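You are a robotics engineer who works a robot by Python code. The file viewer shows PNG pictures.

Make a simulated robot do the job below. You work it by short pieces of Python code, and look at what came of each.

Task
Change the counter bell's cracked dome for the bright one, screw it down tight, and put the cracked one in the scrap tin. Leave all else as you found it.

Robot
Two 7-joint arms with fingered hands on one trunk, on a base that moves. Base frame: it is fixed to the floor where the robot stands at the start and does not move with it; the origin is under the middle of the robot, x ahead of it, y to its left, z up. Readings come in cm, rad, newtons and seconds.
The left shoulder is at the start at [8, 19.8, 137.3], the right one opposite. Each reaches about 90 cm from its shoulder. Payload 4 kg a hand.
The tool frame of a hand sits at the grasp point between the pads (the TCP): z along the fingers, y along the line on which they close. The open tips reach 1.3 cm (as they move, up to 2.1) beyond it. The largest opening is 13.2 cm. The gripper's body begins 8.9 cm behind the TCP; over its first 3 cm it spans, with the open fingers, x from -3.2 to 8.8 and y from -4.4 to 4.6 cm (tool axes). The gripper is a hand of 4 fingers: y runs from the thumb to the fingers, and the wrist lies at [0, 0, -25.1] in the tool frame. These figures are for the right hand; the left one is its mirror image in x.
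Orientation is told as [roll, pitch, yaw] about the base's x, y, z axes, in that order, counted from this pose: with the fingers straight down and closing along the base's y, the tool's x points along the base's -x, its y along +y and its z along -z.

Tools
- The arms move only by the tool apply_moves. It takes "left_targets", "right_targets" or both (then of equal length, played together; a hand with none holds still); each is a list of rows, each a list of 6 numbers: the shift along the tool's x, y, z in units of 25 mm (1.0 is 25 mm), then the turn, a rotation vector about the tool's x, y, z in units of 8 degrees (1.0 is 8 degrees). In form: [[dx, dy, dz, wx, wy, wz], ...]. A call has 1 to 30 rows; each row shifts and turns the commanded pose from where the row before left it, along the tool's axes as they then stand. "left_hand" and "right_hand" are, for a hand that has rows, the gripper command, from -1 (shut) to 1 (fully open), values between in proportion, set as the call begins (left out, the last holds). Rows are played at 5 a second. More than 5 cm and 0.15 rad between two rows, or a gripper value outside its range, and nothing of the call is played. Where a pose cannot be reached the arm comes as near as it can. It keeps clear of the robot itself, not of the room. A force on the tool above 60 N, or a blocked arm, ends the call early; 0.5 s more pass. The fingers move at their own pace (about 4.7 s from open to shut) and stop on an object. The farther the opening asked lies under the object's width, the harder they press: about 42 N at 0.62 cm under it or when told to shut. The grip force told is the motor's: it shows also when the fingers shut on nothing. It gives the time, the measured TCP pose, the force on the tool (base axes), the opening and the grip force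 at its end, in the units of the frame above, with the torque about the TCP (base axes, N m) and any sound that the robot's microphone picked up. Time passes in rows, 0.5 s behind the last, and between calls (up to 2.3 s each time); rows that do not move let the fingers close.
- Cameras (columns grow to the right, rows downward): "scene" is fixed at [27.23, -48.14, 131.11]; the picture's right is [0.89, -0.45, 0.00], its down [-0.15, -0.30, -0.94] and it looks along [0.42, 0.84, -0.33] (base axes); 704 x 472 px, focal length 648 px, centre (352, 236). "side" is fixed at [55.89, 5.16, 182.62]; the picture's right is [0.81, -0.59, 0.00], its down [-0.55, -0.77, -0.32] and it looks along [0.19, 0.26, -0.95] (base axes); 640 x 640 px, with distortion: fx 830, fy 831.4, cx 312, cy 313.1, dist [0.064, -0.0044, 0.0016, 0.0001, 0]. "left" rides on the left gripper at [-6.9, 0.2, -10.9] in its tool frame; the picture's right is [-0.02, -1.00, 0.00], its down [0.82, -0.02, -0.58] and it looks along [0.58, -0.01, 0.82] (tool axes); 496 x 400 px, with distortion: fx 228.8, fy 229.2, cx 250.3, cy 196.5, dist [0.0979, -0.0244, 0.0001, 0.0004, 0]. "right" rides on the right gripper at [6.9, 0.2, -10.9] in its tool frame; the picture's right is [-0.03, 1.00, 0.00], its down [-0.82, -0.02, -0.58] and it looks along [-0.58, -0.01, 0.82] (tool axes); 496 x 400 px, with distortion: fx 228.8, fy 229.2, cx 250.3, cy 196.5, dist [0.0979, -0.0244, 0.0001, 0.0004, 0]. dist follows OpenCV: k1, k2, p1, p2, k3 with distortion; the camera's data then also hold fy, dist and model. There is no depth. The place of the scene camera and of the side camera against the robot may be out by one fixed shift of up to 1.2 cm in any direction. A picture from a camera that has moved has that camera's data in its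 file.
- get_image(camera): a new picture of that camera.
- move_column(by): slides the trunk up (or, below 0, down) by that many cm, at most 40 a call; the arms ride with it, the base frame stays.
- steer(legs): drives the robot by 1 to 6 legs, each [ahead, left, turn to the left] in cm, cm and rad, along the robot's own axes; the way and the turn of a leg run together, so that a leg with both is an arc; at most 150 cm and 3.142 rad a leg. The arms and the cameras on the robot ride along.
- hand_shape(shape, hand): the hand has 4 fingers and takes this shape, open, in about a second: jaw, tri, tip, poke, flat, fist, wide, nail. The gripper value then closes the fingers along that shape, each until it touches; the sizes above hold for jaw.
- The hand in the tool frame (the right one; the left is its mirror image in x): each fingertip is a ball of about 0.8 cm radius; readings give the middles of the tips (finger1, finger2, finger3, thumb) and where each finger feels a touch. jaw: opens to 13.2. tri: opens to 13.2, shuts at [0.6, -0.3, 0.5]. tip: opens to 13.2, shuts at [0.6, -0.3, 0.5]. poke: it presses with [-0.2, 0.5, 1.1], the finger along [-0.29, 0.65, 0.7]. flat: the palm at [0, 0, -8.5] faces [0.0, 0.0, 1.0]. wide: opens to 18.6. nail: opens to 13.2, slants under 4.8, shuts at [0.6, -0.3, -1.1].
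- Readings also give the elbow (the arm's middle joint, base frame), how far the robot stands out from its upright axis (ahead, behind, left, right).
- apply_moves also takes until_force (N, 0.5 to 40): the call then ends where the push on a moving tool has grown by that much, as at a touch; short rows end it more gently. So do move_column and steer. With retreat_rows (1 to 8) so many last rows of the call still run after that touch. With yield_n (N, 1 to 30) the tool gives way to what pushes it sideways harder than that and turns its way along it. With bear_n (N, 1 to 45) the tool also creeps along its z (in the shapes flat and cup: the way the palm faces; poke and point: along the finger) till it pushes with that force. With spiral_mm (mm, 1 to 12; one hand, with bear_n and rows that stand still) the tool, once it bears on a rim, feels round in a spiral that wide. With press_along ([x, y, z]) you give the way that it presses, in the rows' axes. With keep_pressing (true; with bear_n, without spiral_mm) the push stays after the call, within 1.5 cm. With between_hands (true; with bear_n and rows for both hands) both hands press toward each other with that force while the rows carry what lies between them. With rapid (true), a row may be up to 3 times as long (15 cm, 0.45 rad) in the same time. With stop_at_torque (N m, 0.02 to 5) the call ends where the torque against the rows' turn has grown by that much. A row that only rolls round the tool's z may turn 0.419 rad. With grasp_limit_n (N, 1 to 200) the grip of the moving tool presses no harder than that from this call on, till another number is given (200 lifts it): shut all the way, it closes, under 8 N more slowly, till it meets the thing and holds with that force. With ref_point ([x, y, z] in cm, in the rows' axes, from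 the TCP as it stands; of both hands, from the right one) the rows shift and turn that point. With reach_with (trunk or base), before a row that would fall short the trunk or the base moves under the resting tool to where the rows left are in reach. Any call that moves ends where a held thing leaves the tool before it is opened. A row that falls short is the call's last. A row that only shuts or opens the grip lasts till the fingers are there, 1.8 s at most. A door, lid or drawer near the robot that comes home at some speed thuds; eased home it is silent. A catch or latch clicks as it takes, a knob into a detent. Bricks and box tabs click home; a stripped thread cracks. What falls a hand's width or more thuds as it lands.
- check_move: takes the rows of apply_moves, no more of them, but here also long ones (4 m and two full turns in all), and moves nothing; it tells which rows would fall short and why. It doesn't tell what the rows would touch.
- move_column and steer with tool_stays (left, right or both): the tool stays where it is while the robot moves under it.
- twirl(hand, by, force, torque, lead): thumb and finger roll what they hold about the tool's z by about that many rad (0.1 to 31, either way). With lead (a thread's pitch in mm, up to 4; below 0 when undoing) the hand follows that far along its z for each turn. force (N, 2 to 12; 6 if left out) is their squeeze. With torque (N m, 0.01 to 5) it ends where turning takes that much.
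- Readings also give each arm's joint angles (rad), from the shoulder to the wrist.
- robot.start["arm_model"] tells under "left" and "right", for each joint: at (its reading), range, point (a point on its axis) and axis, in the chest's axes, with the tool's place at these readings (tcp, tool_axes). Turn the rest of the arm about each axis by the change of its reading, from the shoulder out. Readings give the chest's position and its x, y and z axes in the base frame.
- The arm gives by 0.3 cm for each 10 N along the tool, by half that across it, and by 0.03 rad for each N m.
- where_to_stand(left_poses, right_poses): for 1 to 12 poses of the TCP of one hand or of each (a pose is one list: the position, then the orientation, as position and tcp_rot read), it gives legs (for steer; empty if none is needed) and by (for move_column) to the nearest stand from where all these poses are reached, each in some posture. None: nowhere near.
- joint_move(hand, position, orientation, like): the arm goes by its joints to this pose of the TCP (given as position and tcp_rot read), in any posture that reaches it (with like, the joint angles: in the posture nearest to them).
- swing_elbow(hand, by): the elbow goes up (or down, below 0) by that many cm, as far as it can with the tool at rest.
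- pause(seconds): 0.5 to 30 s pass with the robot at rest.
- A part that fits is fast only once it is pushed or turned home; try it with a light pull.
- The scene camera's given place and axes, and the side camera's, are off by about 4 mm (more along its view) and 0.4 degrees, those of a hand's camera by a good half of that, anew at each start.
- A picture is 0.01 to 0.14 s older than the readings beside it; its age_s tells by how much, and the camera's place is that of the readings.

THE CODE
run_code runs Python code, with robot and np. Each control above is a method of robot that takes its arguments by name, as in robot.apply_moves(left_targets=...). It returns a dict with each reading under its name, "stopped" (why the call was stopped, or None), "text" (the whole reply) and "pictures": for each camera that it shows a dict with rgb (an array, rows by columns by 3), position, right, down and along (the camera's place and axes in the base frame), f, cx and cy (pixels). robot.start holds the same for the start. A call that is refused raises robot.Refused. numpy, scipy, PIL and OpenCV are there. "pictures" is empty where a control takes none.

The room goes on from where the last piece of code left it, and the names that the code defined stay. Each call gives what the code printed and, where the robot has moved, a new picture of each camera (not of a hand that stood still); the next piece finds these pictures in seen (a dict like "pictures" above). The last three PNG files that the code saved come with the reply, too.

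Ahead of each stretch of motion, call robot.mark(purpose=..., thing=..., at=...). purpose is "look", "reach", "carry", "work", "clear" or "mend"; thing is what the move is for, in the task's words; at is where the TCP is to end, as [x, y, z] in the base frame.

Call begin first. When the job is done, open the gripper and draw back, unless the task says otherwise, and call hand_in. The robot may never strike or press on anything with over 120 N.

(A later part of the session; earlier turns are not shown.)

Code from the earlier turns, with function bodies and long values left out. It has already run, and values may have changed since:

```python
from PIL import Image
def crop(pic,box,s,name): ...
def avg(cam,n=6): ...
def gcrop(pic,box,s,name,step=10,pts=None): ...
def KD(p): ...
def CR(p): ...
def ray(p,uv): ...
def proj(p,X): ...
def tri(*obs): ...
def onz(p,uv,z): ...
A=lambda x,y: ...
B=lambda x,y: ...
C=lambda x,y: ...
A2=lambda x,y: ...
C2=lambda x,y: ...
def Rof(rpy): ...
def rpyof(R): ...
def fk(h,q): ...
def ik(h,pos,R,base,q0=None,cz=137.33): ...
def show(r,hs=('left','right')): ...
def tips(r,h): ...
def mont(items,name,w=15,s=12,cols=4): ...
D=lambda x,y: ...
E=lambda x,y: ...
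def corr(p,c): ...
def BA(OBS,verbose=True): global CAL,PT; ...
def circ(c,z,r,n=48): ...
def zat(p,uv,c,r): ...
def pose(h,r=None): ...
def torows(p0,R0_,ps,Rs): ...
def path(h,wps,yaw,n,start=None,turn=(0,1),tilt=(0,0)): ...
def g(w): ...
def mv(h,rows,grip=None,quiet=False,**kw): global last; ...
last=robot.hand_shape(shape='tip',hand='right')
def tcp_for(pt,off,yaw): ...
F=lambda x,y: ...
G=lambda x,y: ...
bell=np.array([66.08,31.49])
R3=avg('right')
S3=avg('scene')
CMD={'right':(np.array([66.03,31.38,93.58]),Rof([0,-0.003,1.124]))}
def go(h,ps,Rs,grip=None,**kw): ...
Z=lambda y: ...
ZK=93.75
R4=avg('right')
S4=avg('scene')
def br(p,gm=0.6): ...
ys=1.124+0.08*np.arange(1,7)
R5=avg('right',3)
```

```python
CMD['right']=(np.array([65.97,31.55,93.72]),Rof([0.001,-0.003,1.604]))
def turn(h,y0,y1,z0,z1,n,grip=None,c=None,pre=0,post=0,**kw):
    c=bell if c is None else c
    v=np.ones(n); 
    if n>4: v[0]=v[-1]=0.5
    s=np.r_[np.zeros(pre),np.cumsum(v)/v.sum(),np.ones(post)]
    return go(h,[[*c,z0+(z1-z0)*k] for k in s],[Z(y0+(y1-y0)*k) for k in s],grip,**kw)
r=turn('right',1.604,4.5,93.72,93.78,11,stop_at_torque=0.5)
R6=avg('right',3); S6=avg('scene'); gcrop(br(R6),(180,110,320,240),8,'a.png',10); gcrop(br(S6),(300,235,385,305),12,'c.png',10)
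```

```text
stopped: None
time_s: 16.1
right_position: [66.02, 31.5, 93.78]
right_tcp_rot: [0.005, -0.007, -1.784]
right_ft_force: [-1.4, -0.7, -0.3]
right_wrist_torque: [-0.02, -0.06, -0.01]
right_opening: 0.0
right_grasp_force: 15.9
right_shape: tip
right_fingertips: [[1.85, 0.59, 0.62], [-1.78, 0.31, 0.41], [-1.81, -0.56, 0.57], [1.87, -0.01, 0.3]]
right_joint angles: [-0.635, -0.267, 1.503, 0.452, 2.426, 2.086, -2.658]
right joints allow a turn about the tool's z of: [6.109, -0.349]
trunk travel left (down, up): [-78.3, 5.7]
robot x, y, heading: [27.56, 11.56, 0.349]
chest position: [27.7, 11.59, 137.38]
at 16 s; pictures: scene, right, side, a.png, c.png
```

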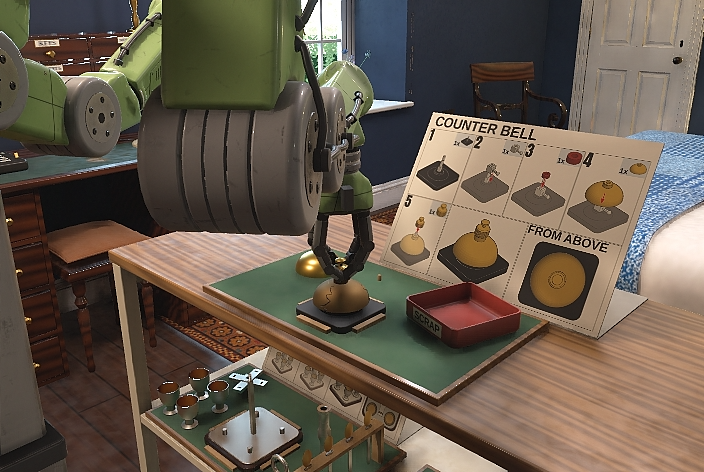

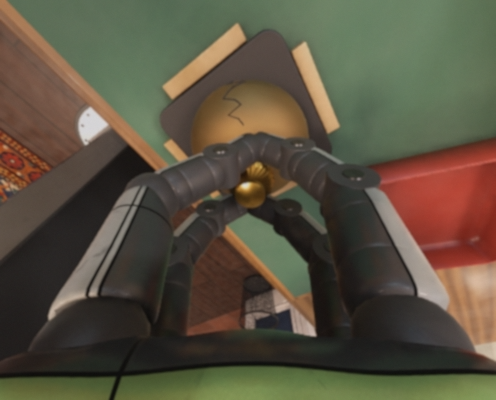

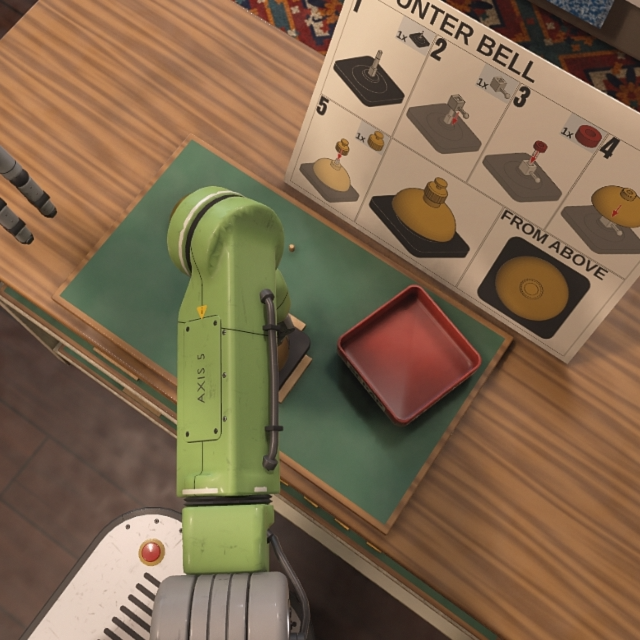

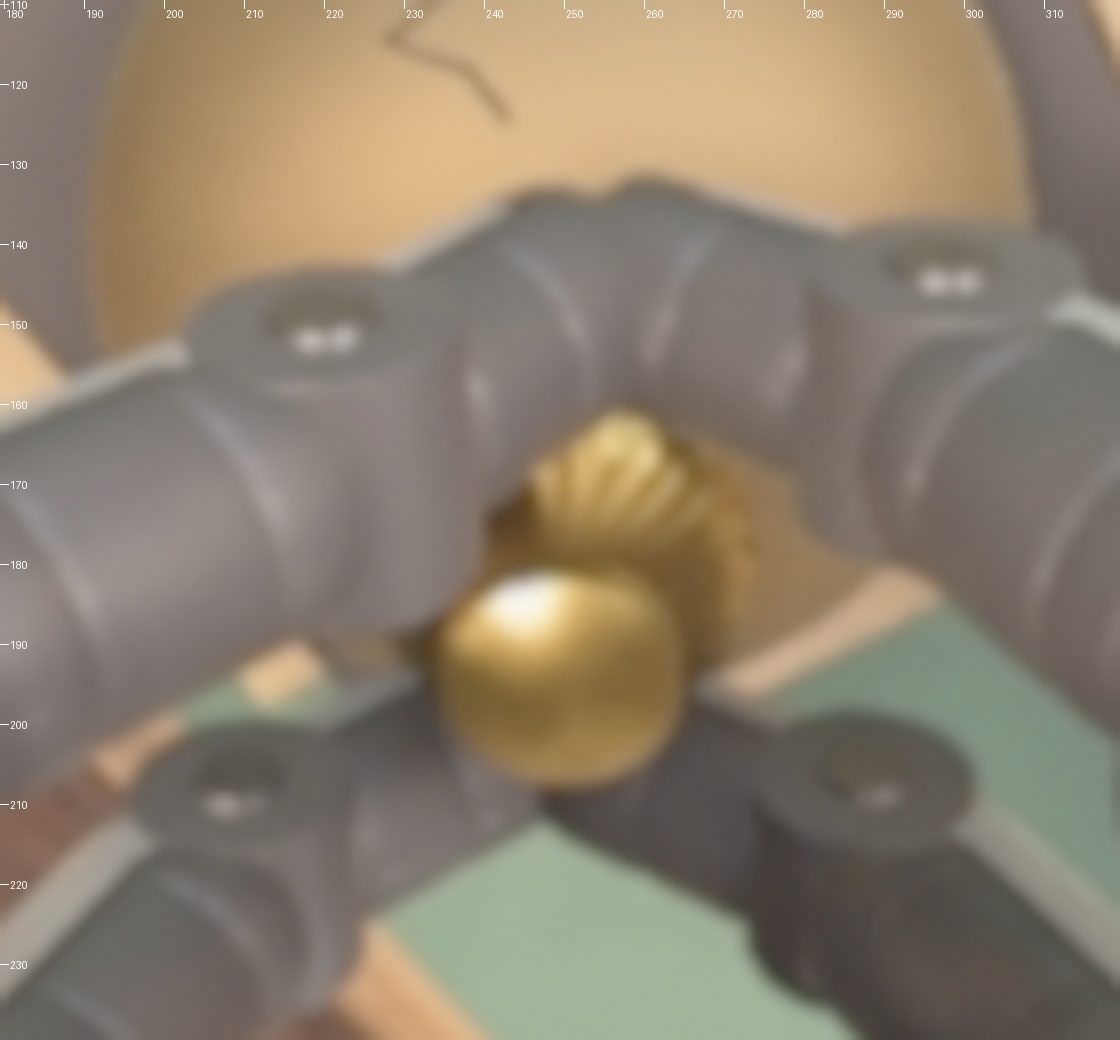

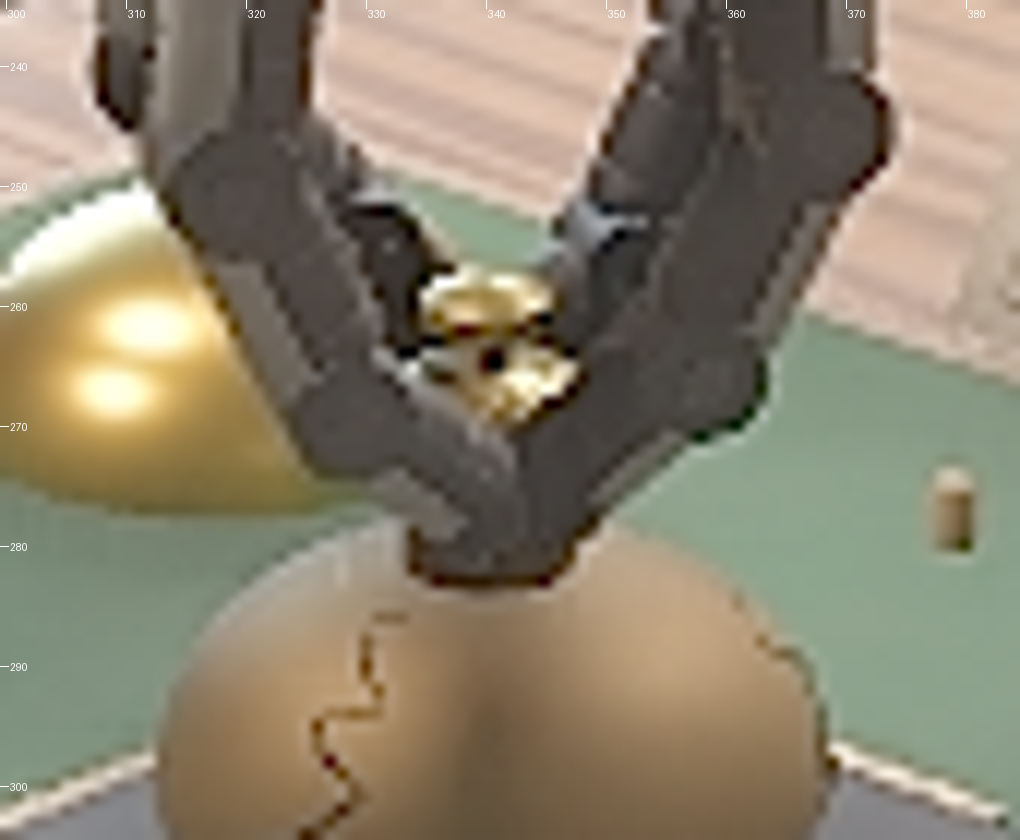

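```python
def side_by(ps,box,s,name):
    ims=[]
    for p in ps:
        gcrop(p,box,s,'/tmp/t.bmp',5); ims.append(Image.open('/tmp/t.bmp').copy())
    M=Image.new('RGB',(sum(i.width for i in ims),ims[0].height))
    for k,i in enumerate(ims): M.paste(i,(k*i.width,0))
    M.save(name)
side_by([S3,S4,S6],(320,250,360,340),12,'a.png')
d=np.abs(S6['rgb'].astype(float)-S3['rgb']); gcrop({'rgb':np.clip(d*4,0,255).astype(np.uint8)},(285,240,395,345),9,'b.png')
for P_ in (S3,S4,S6): print(P_['rgb'][253:270,338:343].mean(1).astype(int)[:,[0,2]].T)
```

```text
[[105 104 107 116 113 224 161 148 190  60  78  86  81  95 158 114 134]
 [ 98  98  94  89  69 173  79  48 102   1  24  43  37  47  85  32  46]]
[[103 102 105 113 110 224 156 140 187  16  32  66  63  82 135  84 100]
 [ 97  98  94  88  68 174  77  46 113   0   5  38  32  52  84  30  47]]
[[103 102 105 104 144 216 127 146 151  41  56  51  54 121 115 106  91]
 [ 97  98  96  85 108 164  45  56  73   2  21  25  25  66  50  43  44]]
at 16 s; pictures: a.png, b.png
```

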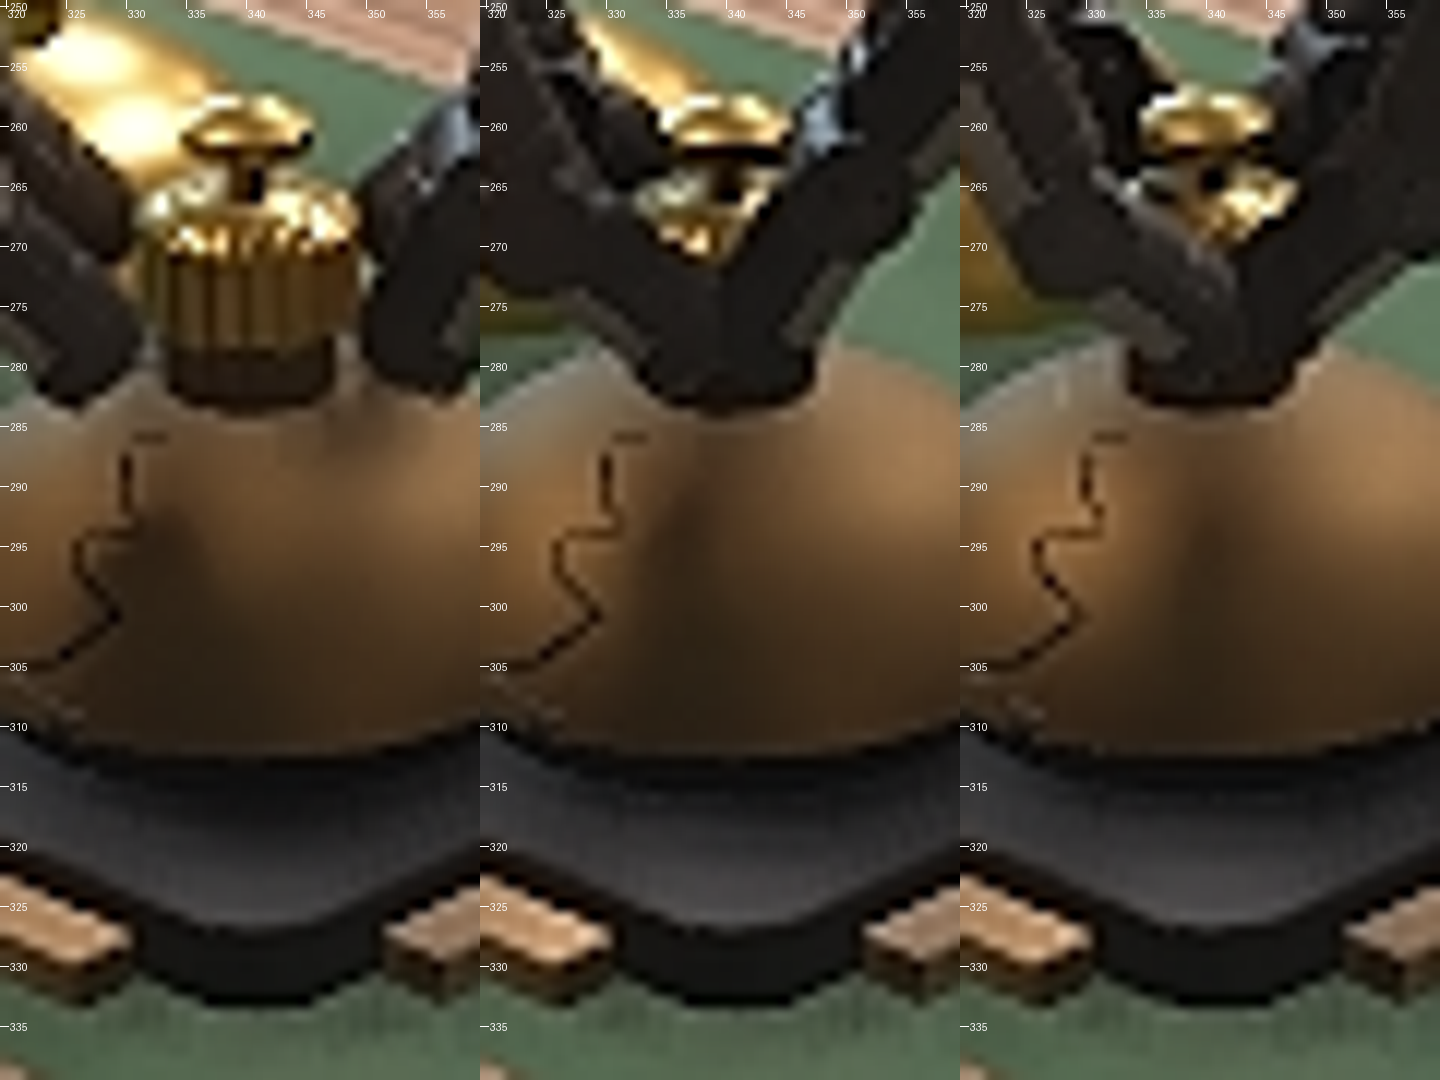

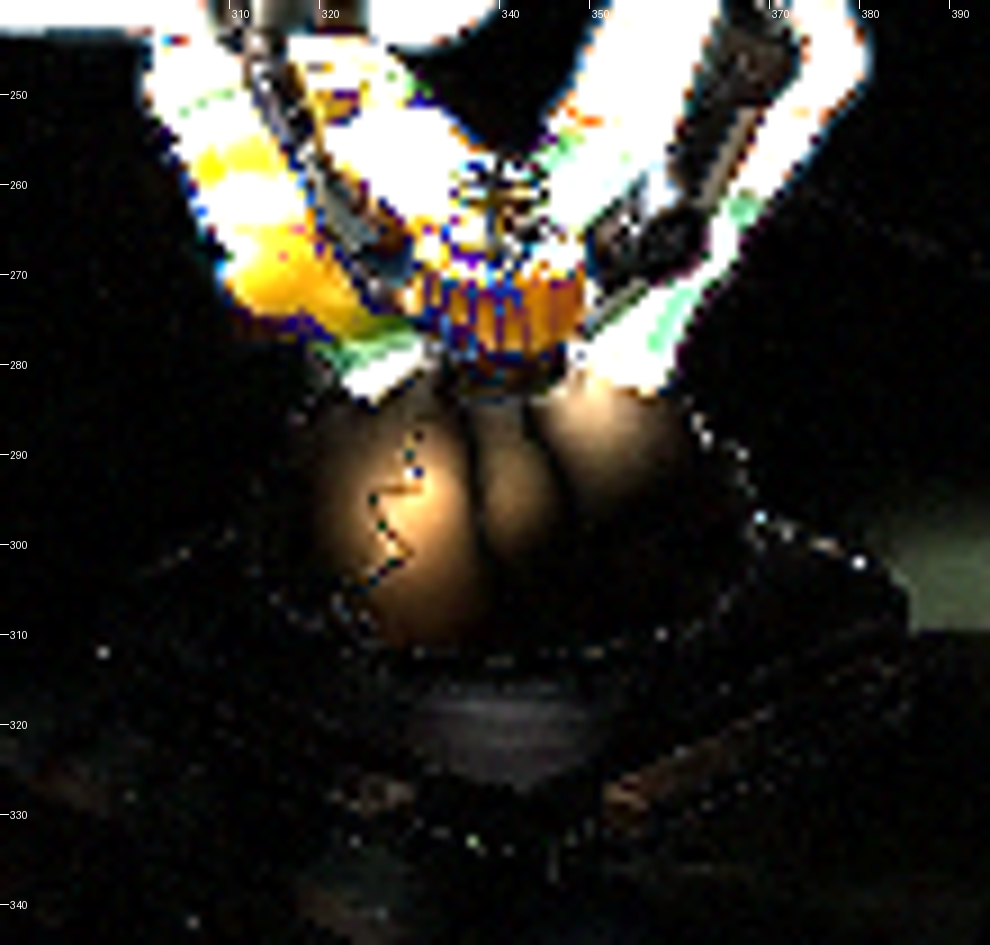

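```python
total=4.5-1.124
def brief(r,h='right'):
    print(r['stopped'],*[f"{k}={r.get(h+'_'+k)}" for k in ('position','tcp_rot','ft_force','mean force','wrist_torque','opening','grasp_force','fingertips')],[ (k,v) for k,v in r.items() if 'sound' in k or 'touch' in k or 'hear' in k])
robot.mark(purpose='work',thing="counter bell's screw knob",at=[*bell,93.9])
r=turn('right',4.5,-1.1,93.78,93.8,15,g(2.0),pre=3,quiet=True); brief(r)
S7=avg('scene'); R7=avg('right',3)
assert r['stopped'] is None
r=turn('right',-1.1,4.5,93.8,93.94,18,-1,pre=5,post=3,stop_at_torque=0.4,quiet=True); brief(r); total+=5.6
print(r['right_joint angles'])
R8=avg('right',3); S8=avg('scene'); side_by([br(R7),br(R8)],(190,120,310,230),6,'a.png'); side_by([S3,S7,S8],(320,245,360,320),12,'b.png')
```

```text
None position=[66.04, 31.48, 93.81] tcp_rot=[-0.002, -0.001, -1.11] ft_force=[0.3, 0.4, 0.6] mean force=None wrist_torque=[-0.01, -0.01, 0.02] opening=2.16 grasp_force=0.1 fingertips=[[1.76, 1.78, 0.53], [-1.81, 1.78, 0.55], [-1.8, -1.8, 0.46], [1.87, -1.83, 0.52]] []
None position=[66.27, 31.58, 93.94] tcp_rot=[0.008, -0.002, -1.789] ft_force=[-0.1, -0.9, -0.5] mean force=[0.19, -0.98, -0.39] wrist_torque=[-0.02, -0.03, -0.02] opening=0.01 grasp_force=11.3 fingertips=[[1.81, 0.48, 0.47], [-1.68, 0.11, 0.26], [-1.81, -0.65, 0.69], [1.91, -0.19, 0.24]] []
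[-0.634, -0.264, 1.44, 0.546, 2.4, 2.133, -2.683]
at 28 s; pictures: scene, side, a.png, b.png
```

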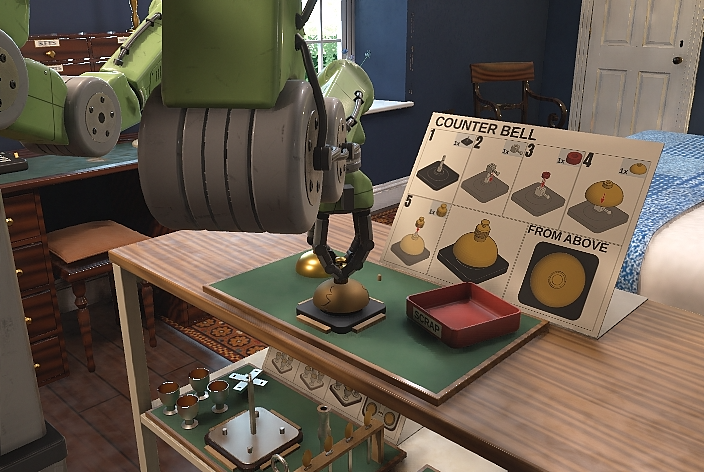

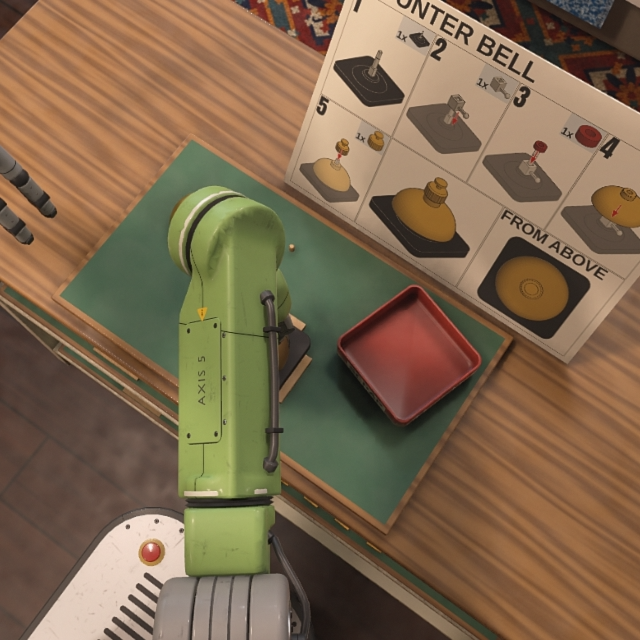

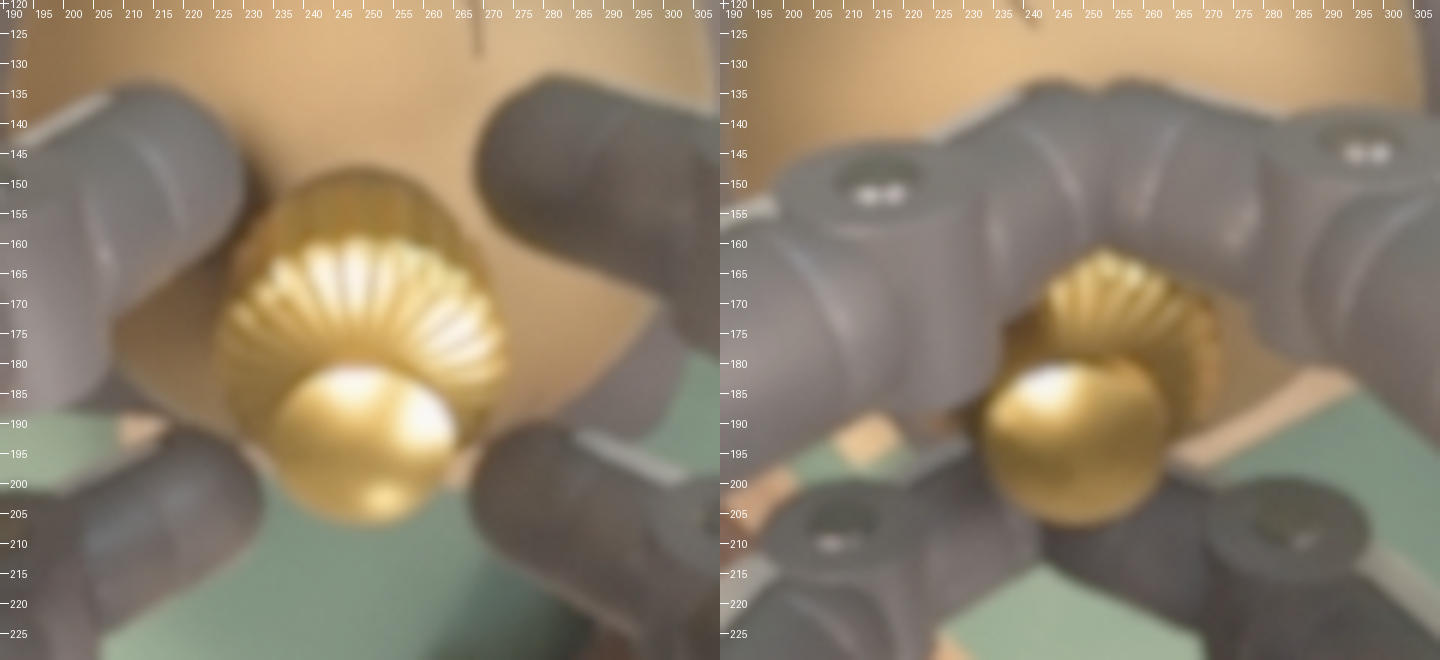

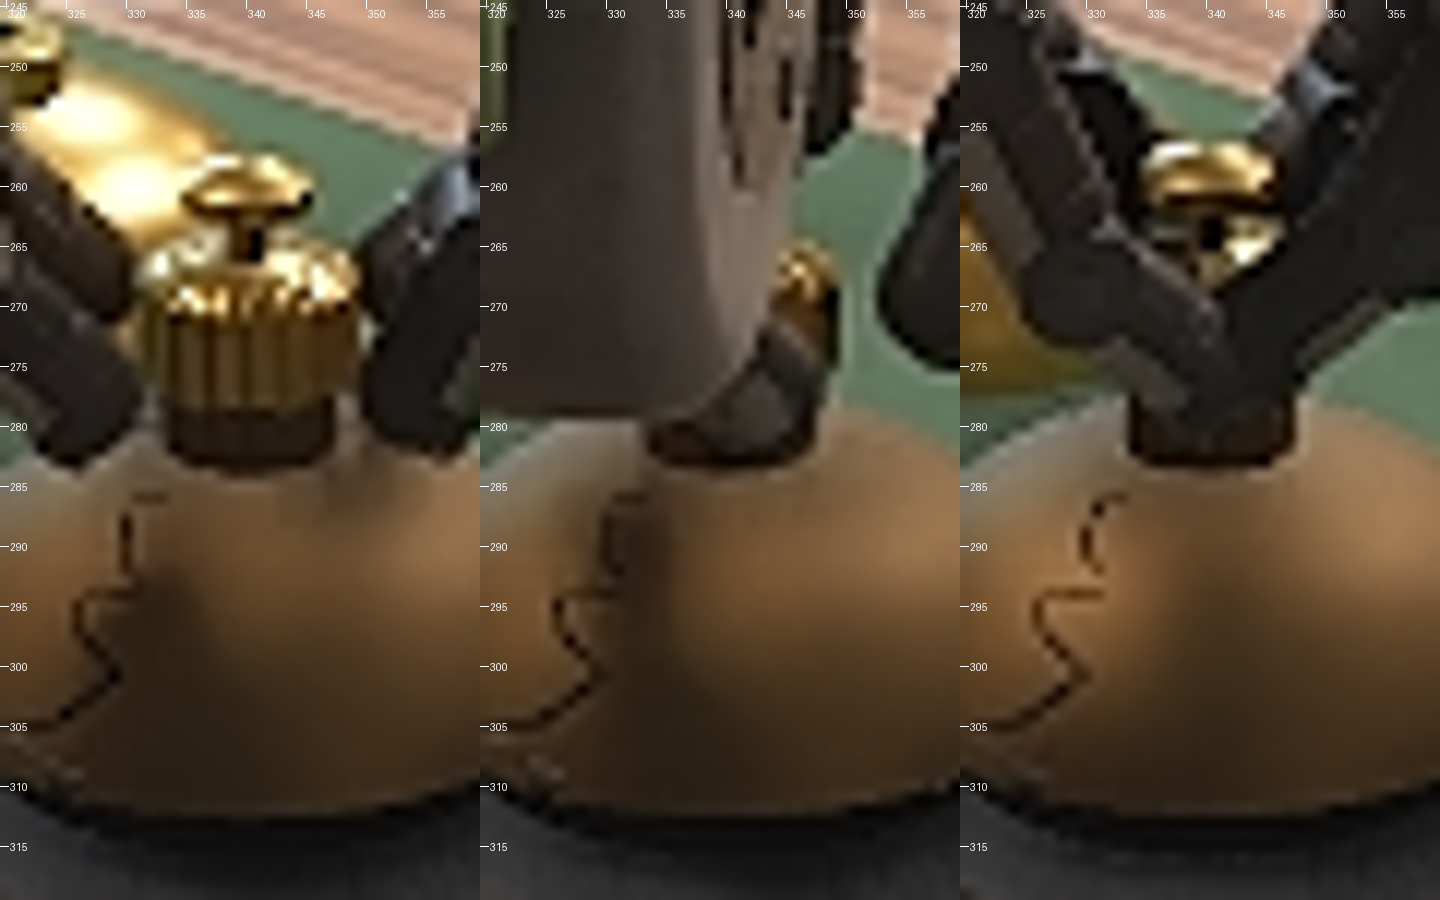

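```python
robot.mark(purpose='work',thing="counter bell's screw knob",at=[*bell,94.2])
r=turn('right',4.5,4.5,93.94,94.2,3,post=3,until_force=2.5,quiet=True); brief(r)
R9=avg('right',3); S9=avg('scene'); side_by([br(R8),br(R9)],(190,120,310,230),6,'a.png'); side_by([S3,S8,S9],(320,245,360,340),12,'b.png')
```

```text
stopped in row 3 (right hand): the force on the tool changed by as much as was asked; the commanded pose now lies on the row's line, as far along as the tool got position=[66.29, 31.58, 93.97] tcp_rot=[0.006, -0.002, -1.79] ft_force=[0.0, -0.8, -1.1] mean force=None wrist_torque=[-0.01, 0.04, -0.01] opening=0.01 grasp_force=14.8 fingertips=[[1.81, 0.48, 0.47], [-1.68, 0.11, 0.26], [-1.81, -0.65, 0.69], [1.91, -0.19, 0.24]] []
at 29 s; pictures: scene, side, a.png, b.png
```

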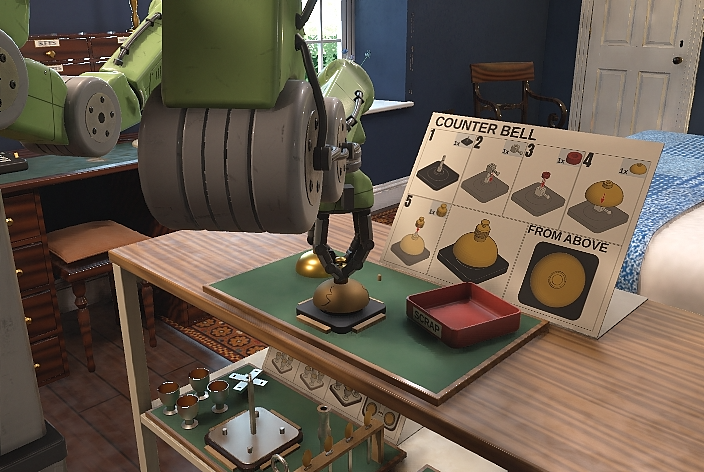

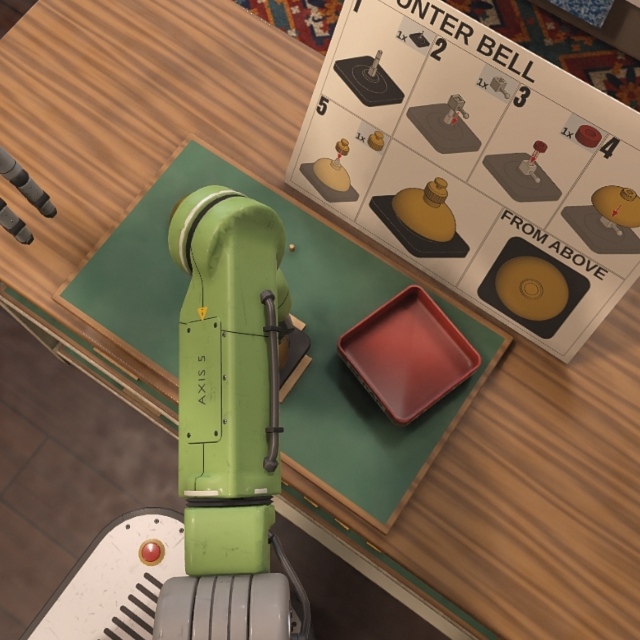

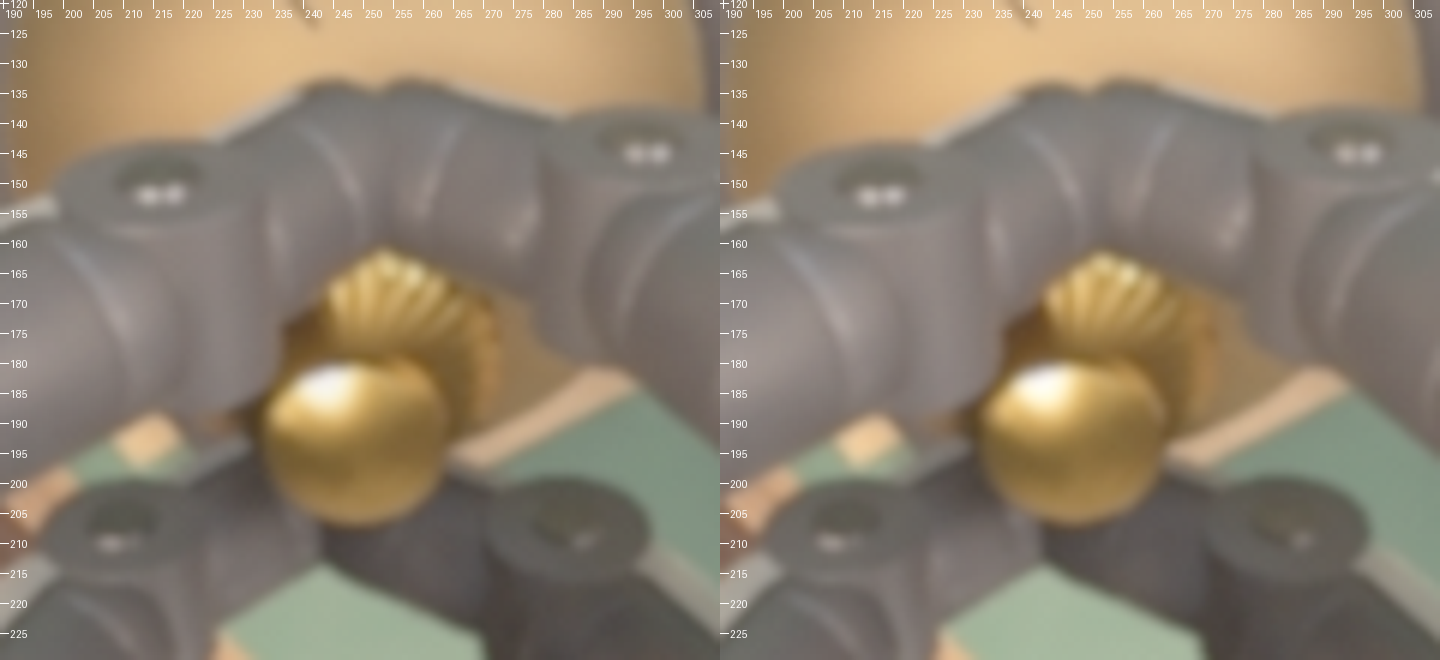

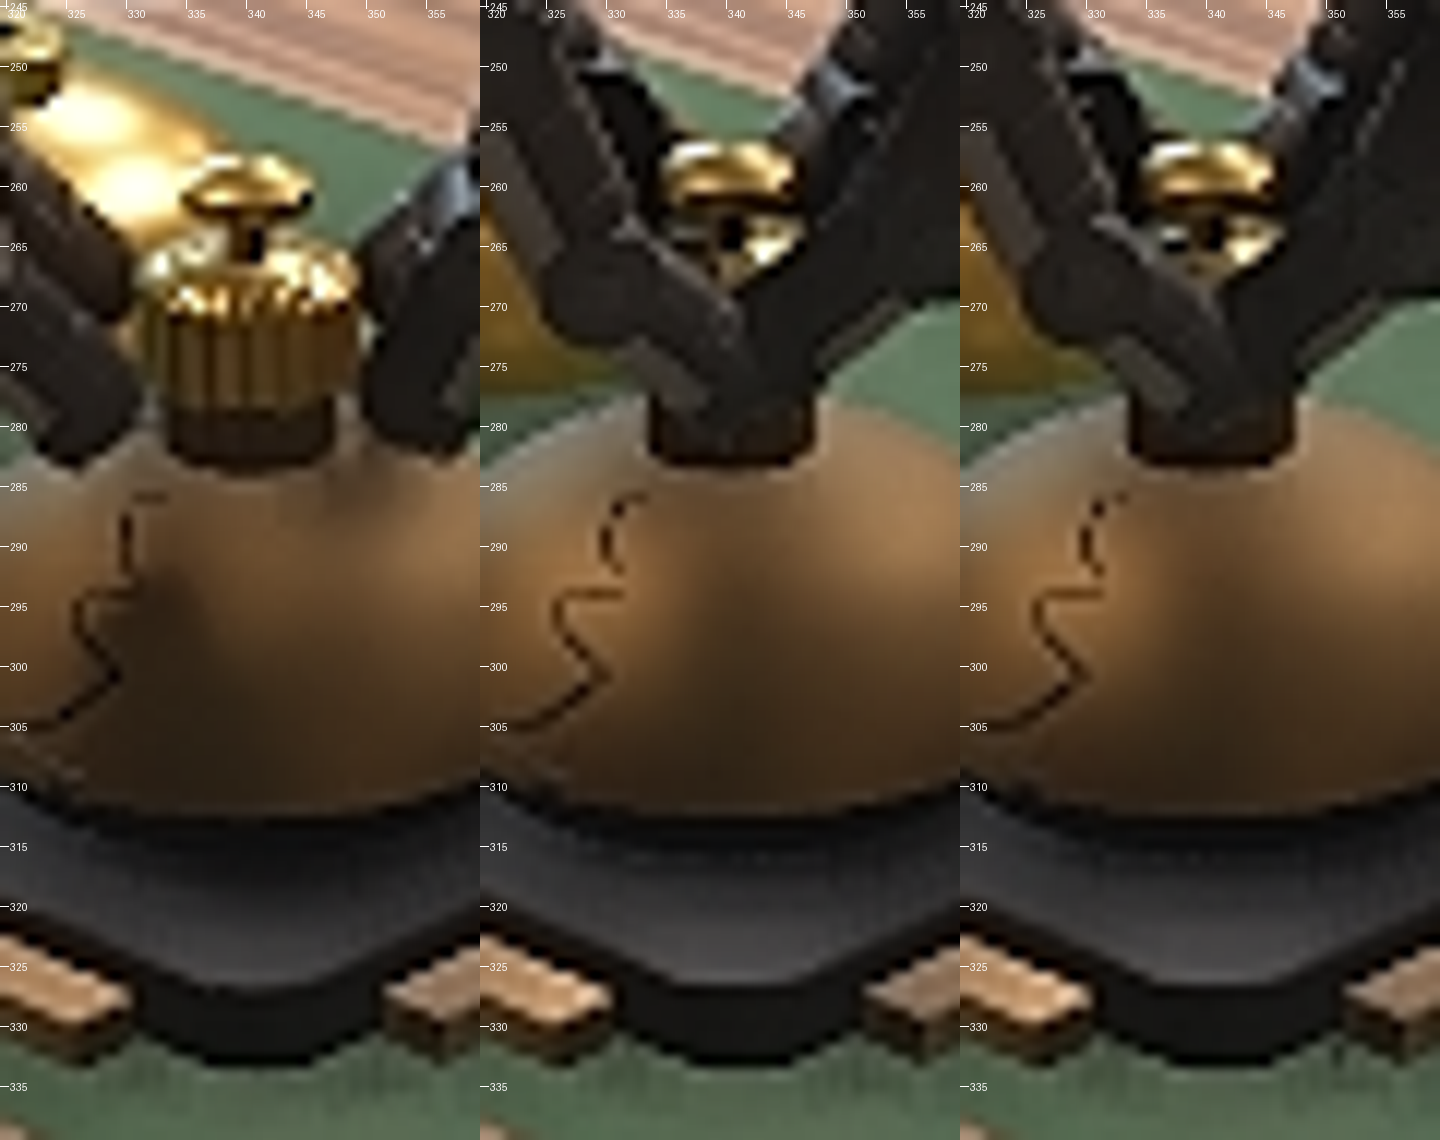

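```python
CMD['right']=(np.array([*bell,93.96]),Z(4.5)); zc=93.93
def undo_stroke():
    global zc,total
    robot.mark(purpose='work',thing="counter bell's screw knob",at=[*bell,zc+0.12])
    r=turn('right',4.5,-1.4,CMD['right'][0][2],zc,16,g(2.0),pre=3,quiet=True); brief(r)
    assert r['stopped'] is None
    r=turn('right',-1.4,4.5,zc,zc+0.12,17,-1,pre=4,stop_at_torque=0.4,quiet=True); brief(r); total+=5.9; zc+=0.12
    assert r['stopped'] is None
    r=turn('right',4.5,4.5,zc,zc+0.3,3,post=2,until_force=2.5,quiet=True); brief(r)
    if r['stopped']: CMD['right']=(np.array([*bell,zc+0.02]),Z(4.5))
    return r
r=undo_stroke()
R10=avg('right',3); S10=avg('scene'); side_by([br(R9),br(R10)],(190,120,310,230),6,'a.png'); side_by([S3,S9,S10],(320,245,360,340),12,'b.png')
```

```text
None position=[66.06, 31.65, 93.99] tcp_rot=[-0.001, 0.005, -1.405] ft_force=[0.3, 0.2, 1.3] mean force=None wrist_torque=[-0.01, 0.02, -0.03] opening=1.97 grasp_force=0.0 fingertips=[[1.83, 1.75, 0.5], [-1.82, 1.78, 0.47], [-1.8, -1.92, 0.5], [1.8, -1.91, 0.57]] []
None position=[66.1, 31.45, 94.02] tcp_rot=[0.003, -0.005, -1.785] ft_force=[0.0, -1.1, 0.3] mean force=None wrist_torque=[-0.03, -0.01, 0.0] opening=0.0 grasp_force=11.1 fingertips=[[1.78, 0.94, 0.71], [-1.81, 0.07, 0.29], [-1.79, -0.67, 0.6], [1.85, -0.02, 0.25]] []
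stopped in row 3 (right hand): the force on the tool changed by as much as was asked; the commanded pose now lies on the row's line, as far along as the tool got position=[66.08, 31.47, 94.07] tcp_rot=[0.003, -0.002, -1.791] ft_force=[0.4, -1.1, -1.0] mean force=None wrist_torque=[0.02, -0.01, 0.02] opening=0.0 grasp_force=14.6 fingertips=[[1.78, 0.94, 0.71], [-1.81, 0.07, 0.29], [-1.8, -0.55, 0.47], [1.85, -0.02, 0.25]] []
at 40 s; pictures: scene, side, a.png, b.png
```

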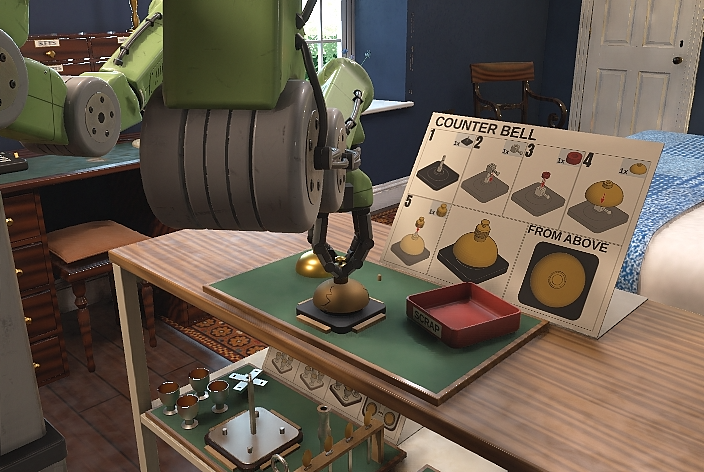

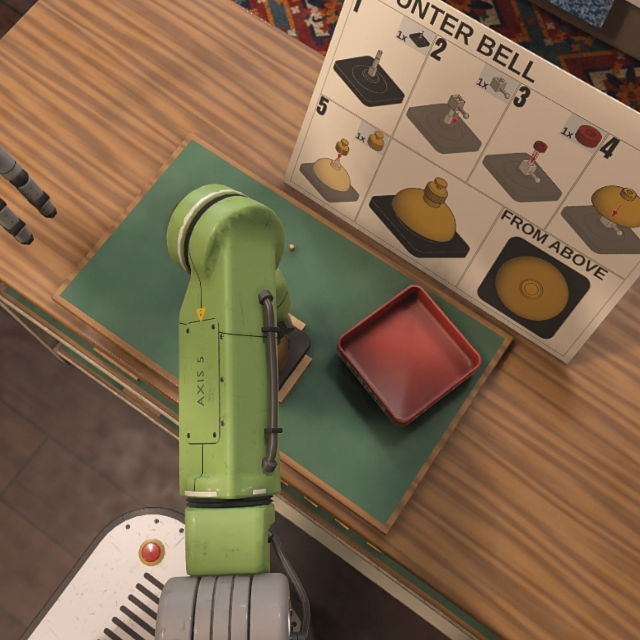

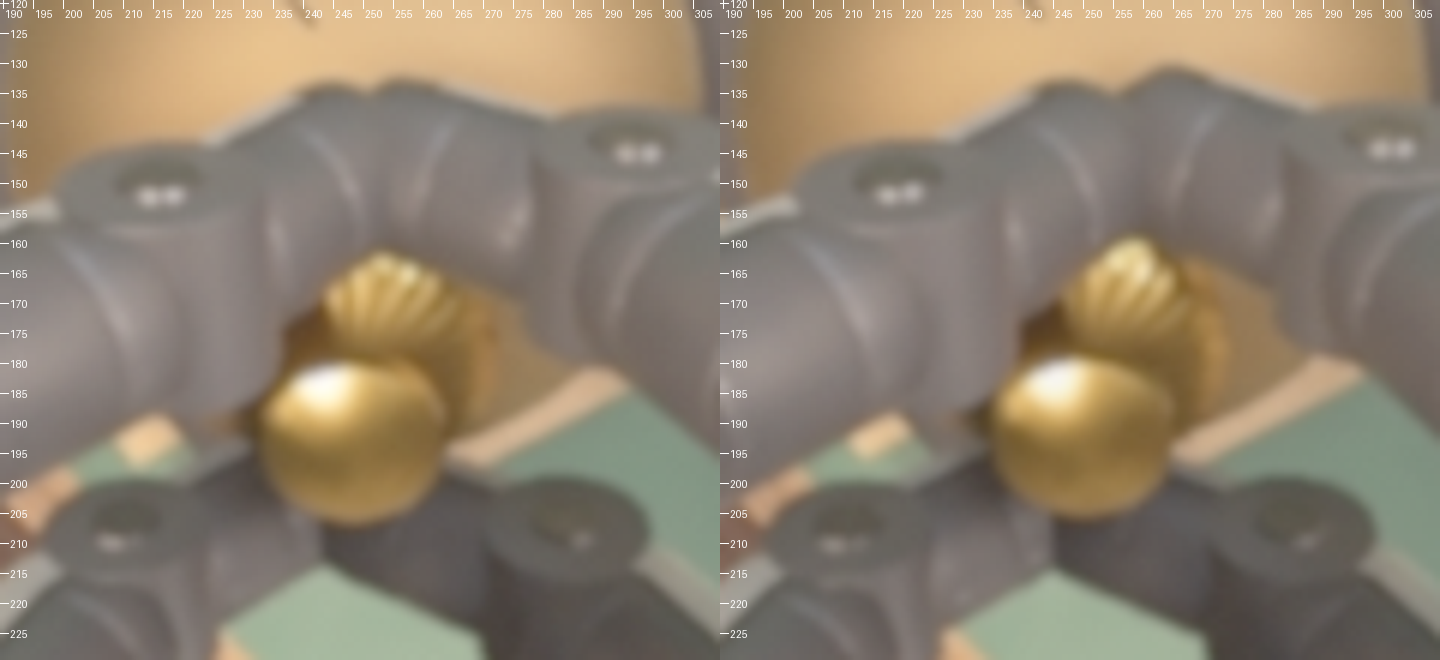

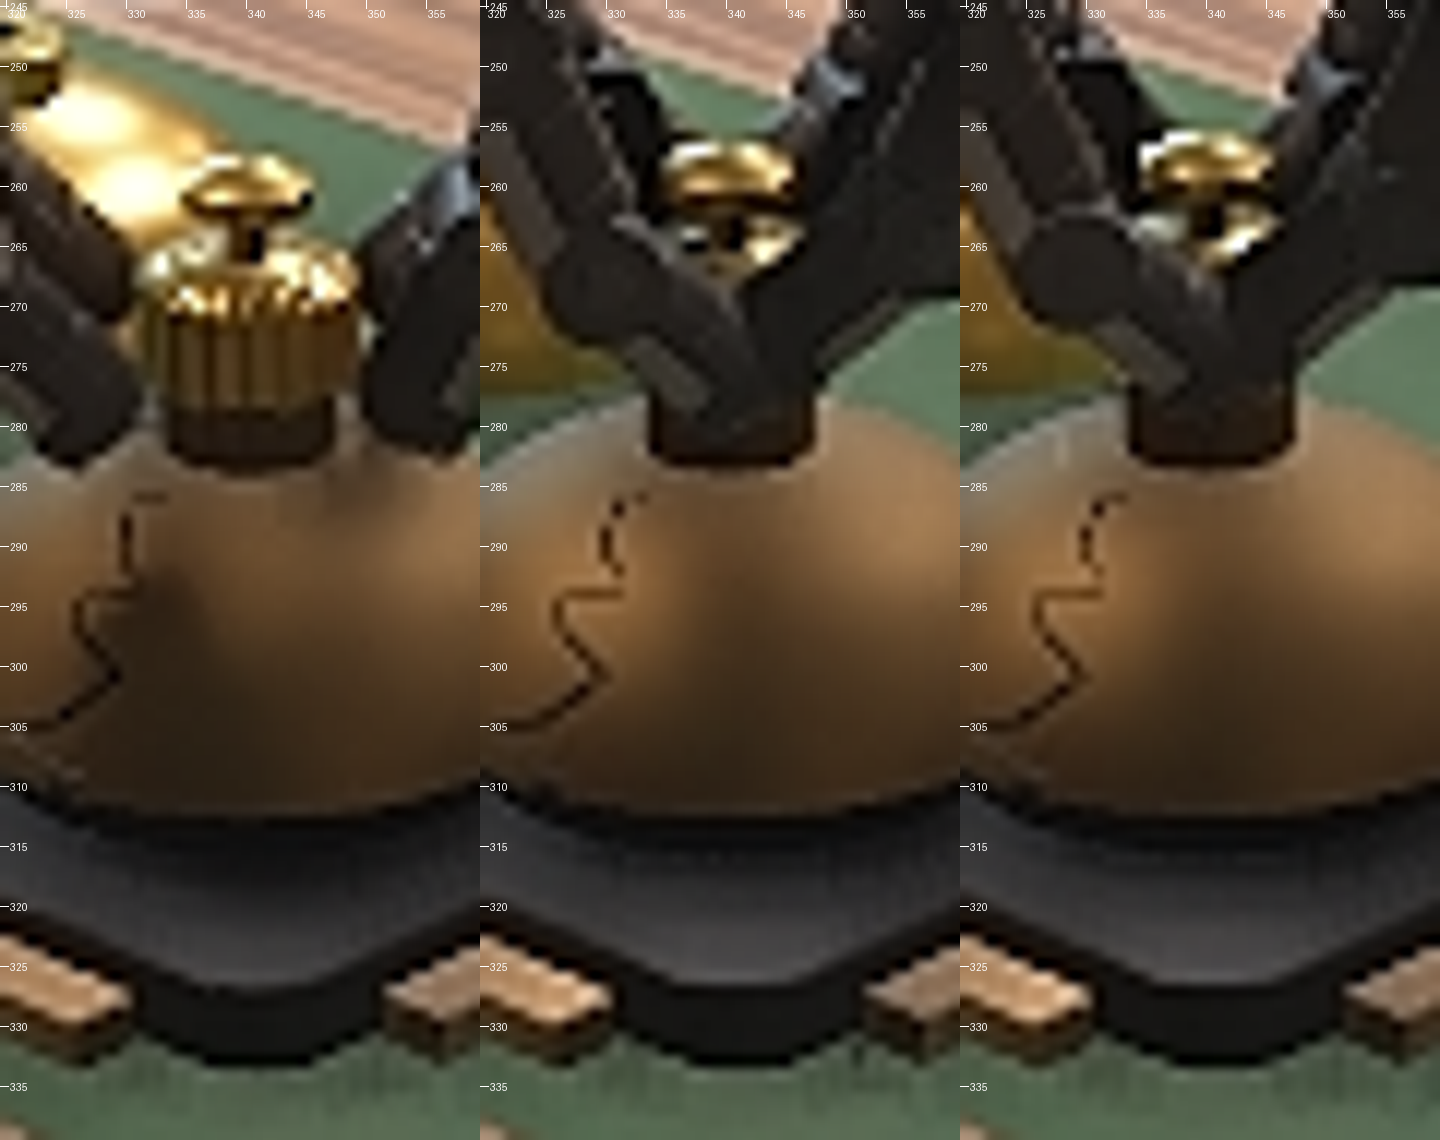

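```python
bell=np.array([66.07,31.43])
r=undo_stroke()
R11=avg('right',3); S11=avg('scene'); side_by([br(R10),br(R11)],(190,120,310,230),6,'a.png'); side_by([S3,S10,S11],(320,245,360,340),12,'b.png')
```

```text
None position=[66.01, 31.57, 94.2] tcp_rot=[-0.002, -0.002, -1.406] ft_force=[0.5, -0.7, -0.6] mean force=None wrist_torque=[0.0, -0.01, 0.01] opening=2.16 grasp_force=0.0 fingertips=[[1.83, 1.8, 0.43], [-1.84, 1.83, 0.45], [-1.81, -1.9, 0.52], [1.75, -1.8, 0.49]] []
None position=[66.14, 31.4, 94.37] tcp_rot=[0.005, 0.002, -1.784] ft_force=[1.7, 1.9, -0.7] mean force=None wrist_torque=[0.02, 0.01, -0.02] opening=0.0 grasp_force=16.2 fingertips=[[1.73, 0.92, 0.54], [-1.82, -0.03, 0.27], [-1.75, -0.9, 0.72], [1.95, -0.12, 0.38]] []
None position=[66.07, 31.59, 94.71] tcp_rot=[0.003, 0.0, -1.789] ft_force=[0.5, -1.7, -1.2] mean force=[0.73, -1.13, -0.12] wrist_torque=[0.03, -0.01, 0.0] opening=0.0 grasp_force=10.9 fingertips=[[1.73, 0.92, 0.54], [-1.82, -0.03, 0.27], [-1.78, -1.01, 0.71], [1.95, -0.12, 0.38]] []
at 52 s; pictures: scene, right, side, a.png, b.png
```

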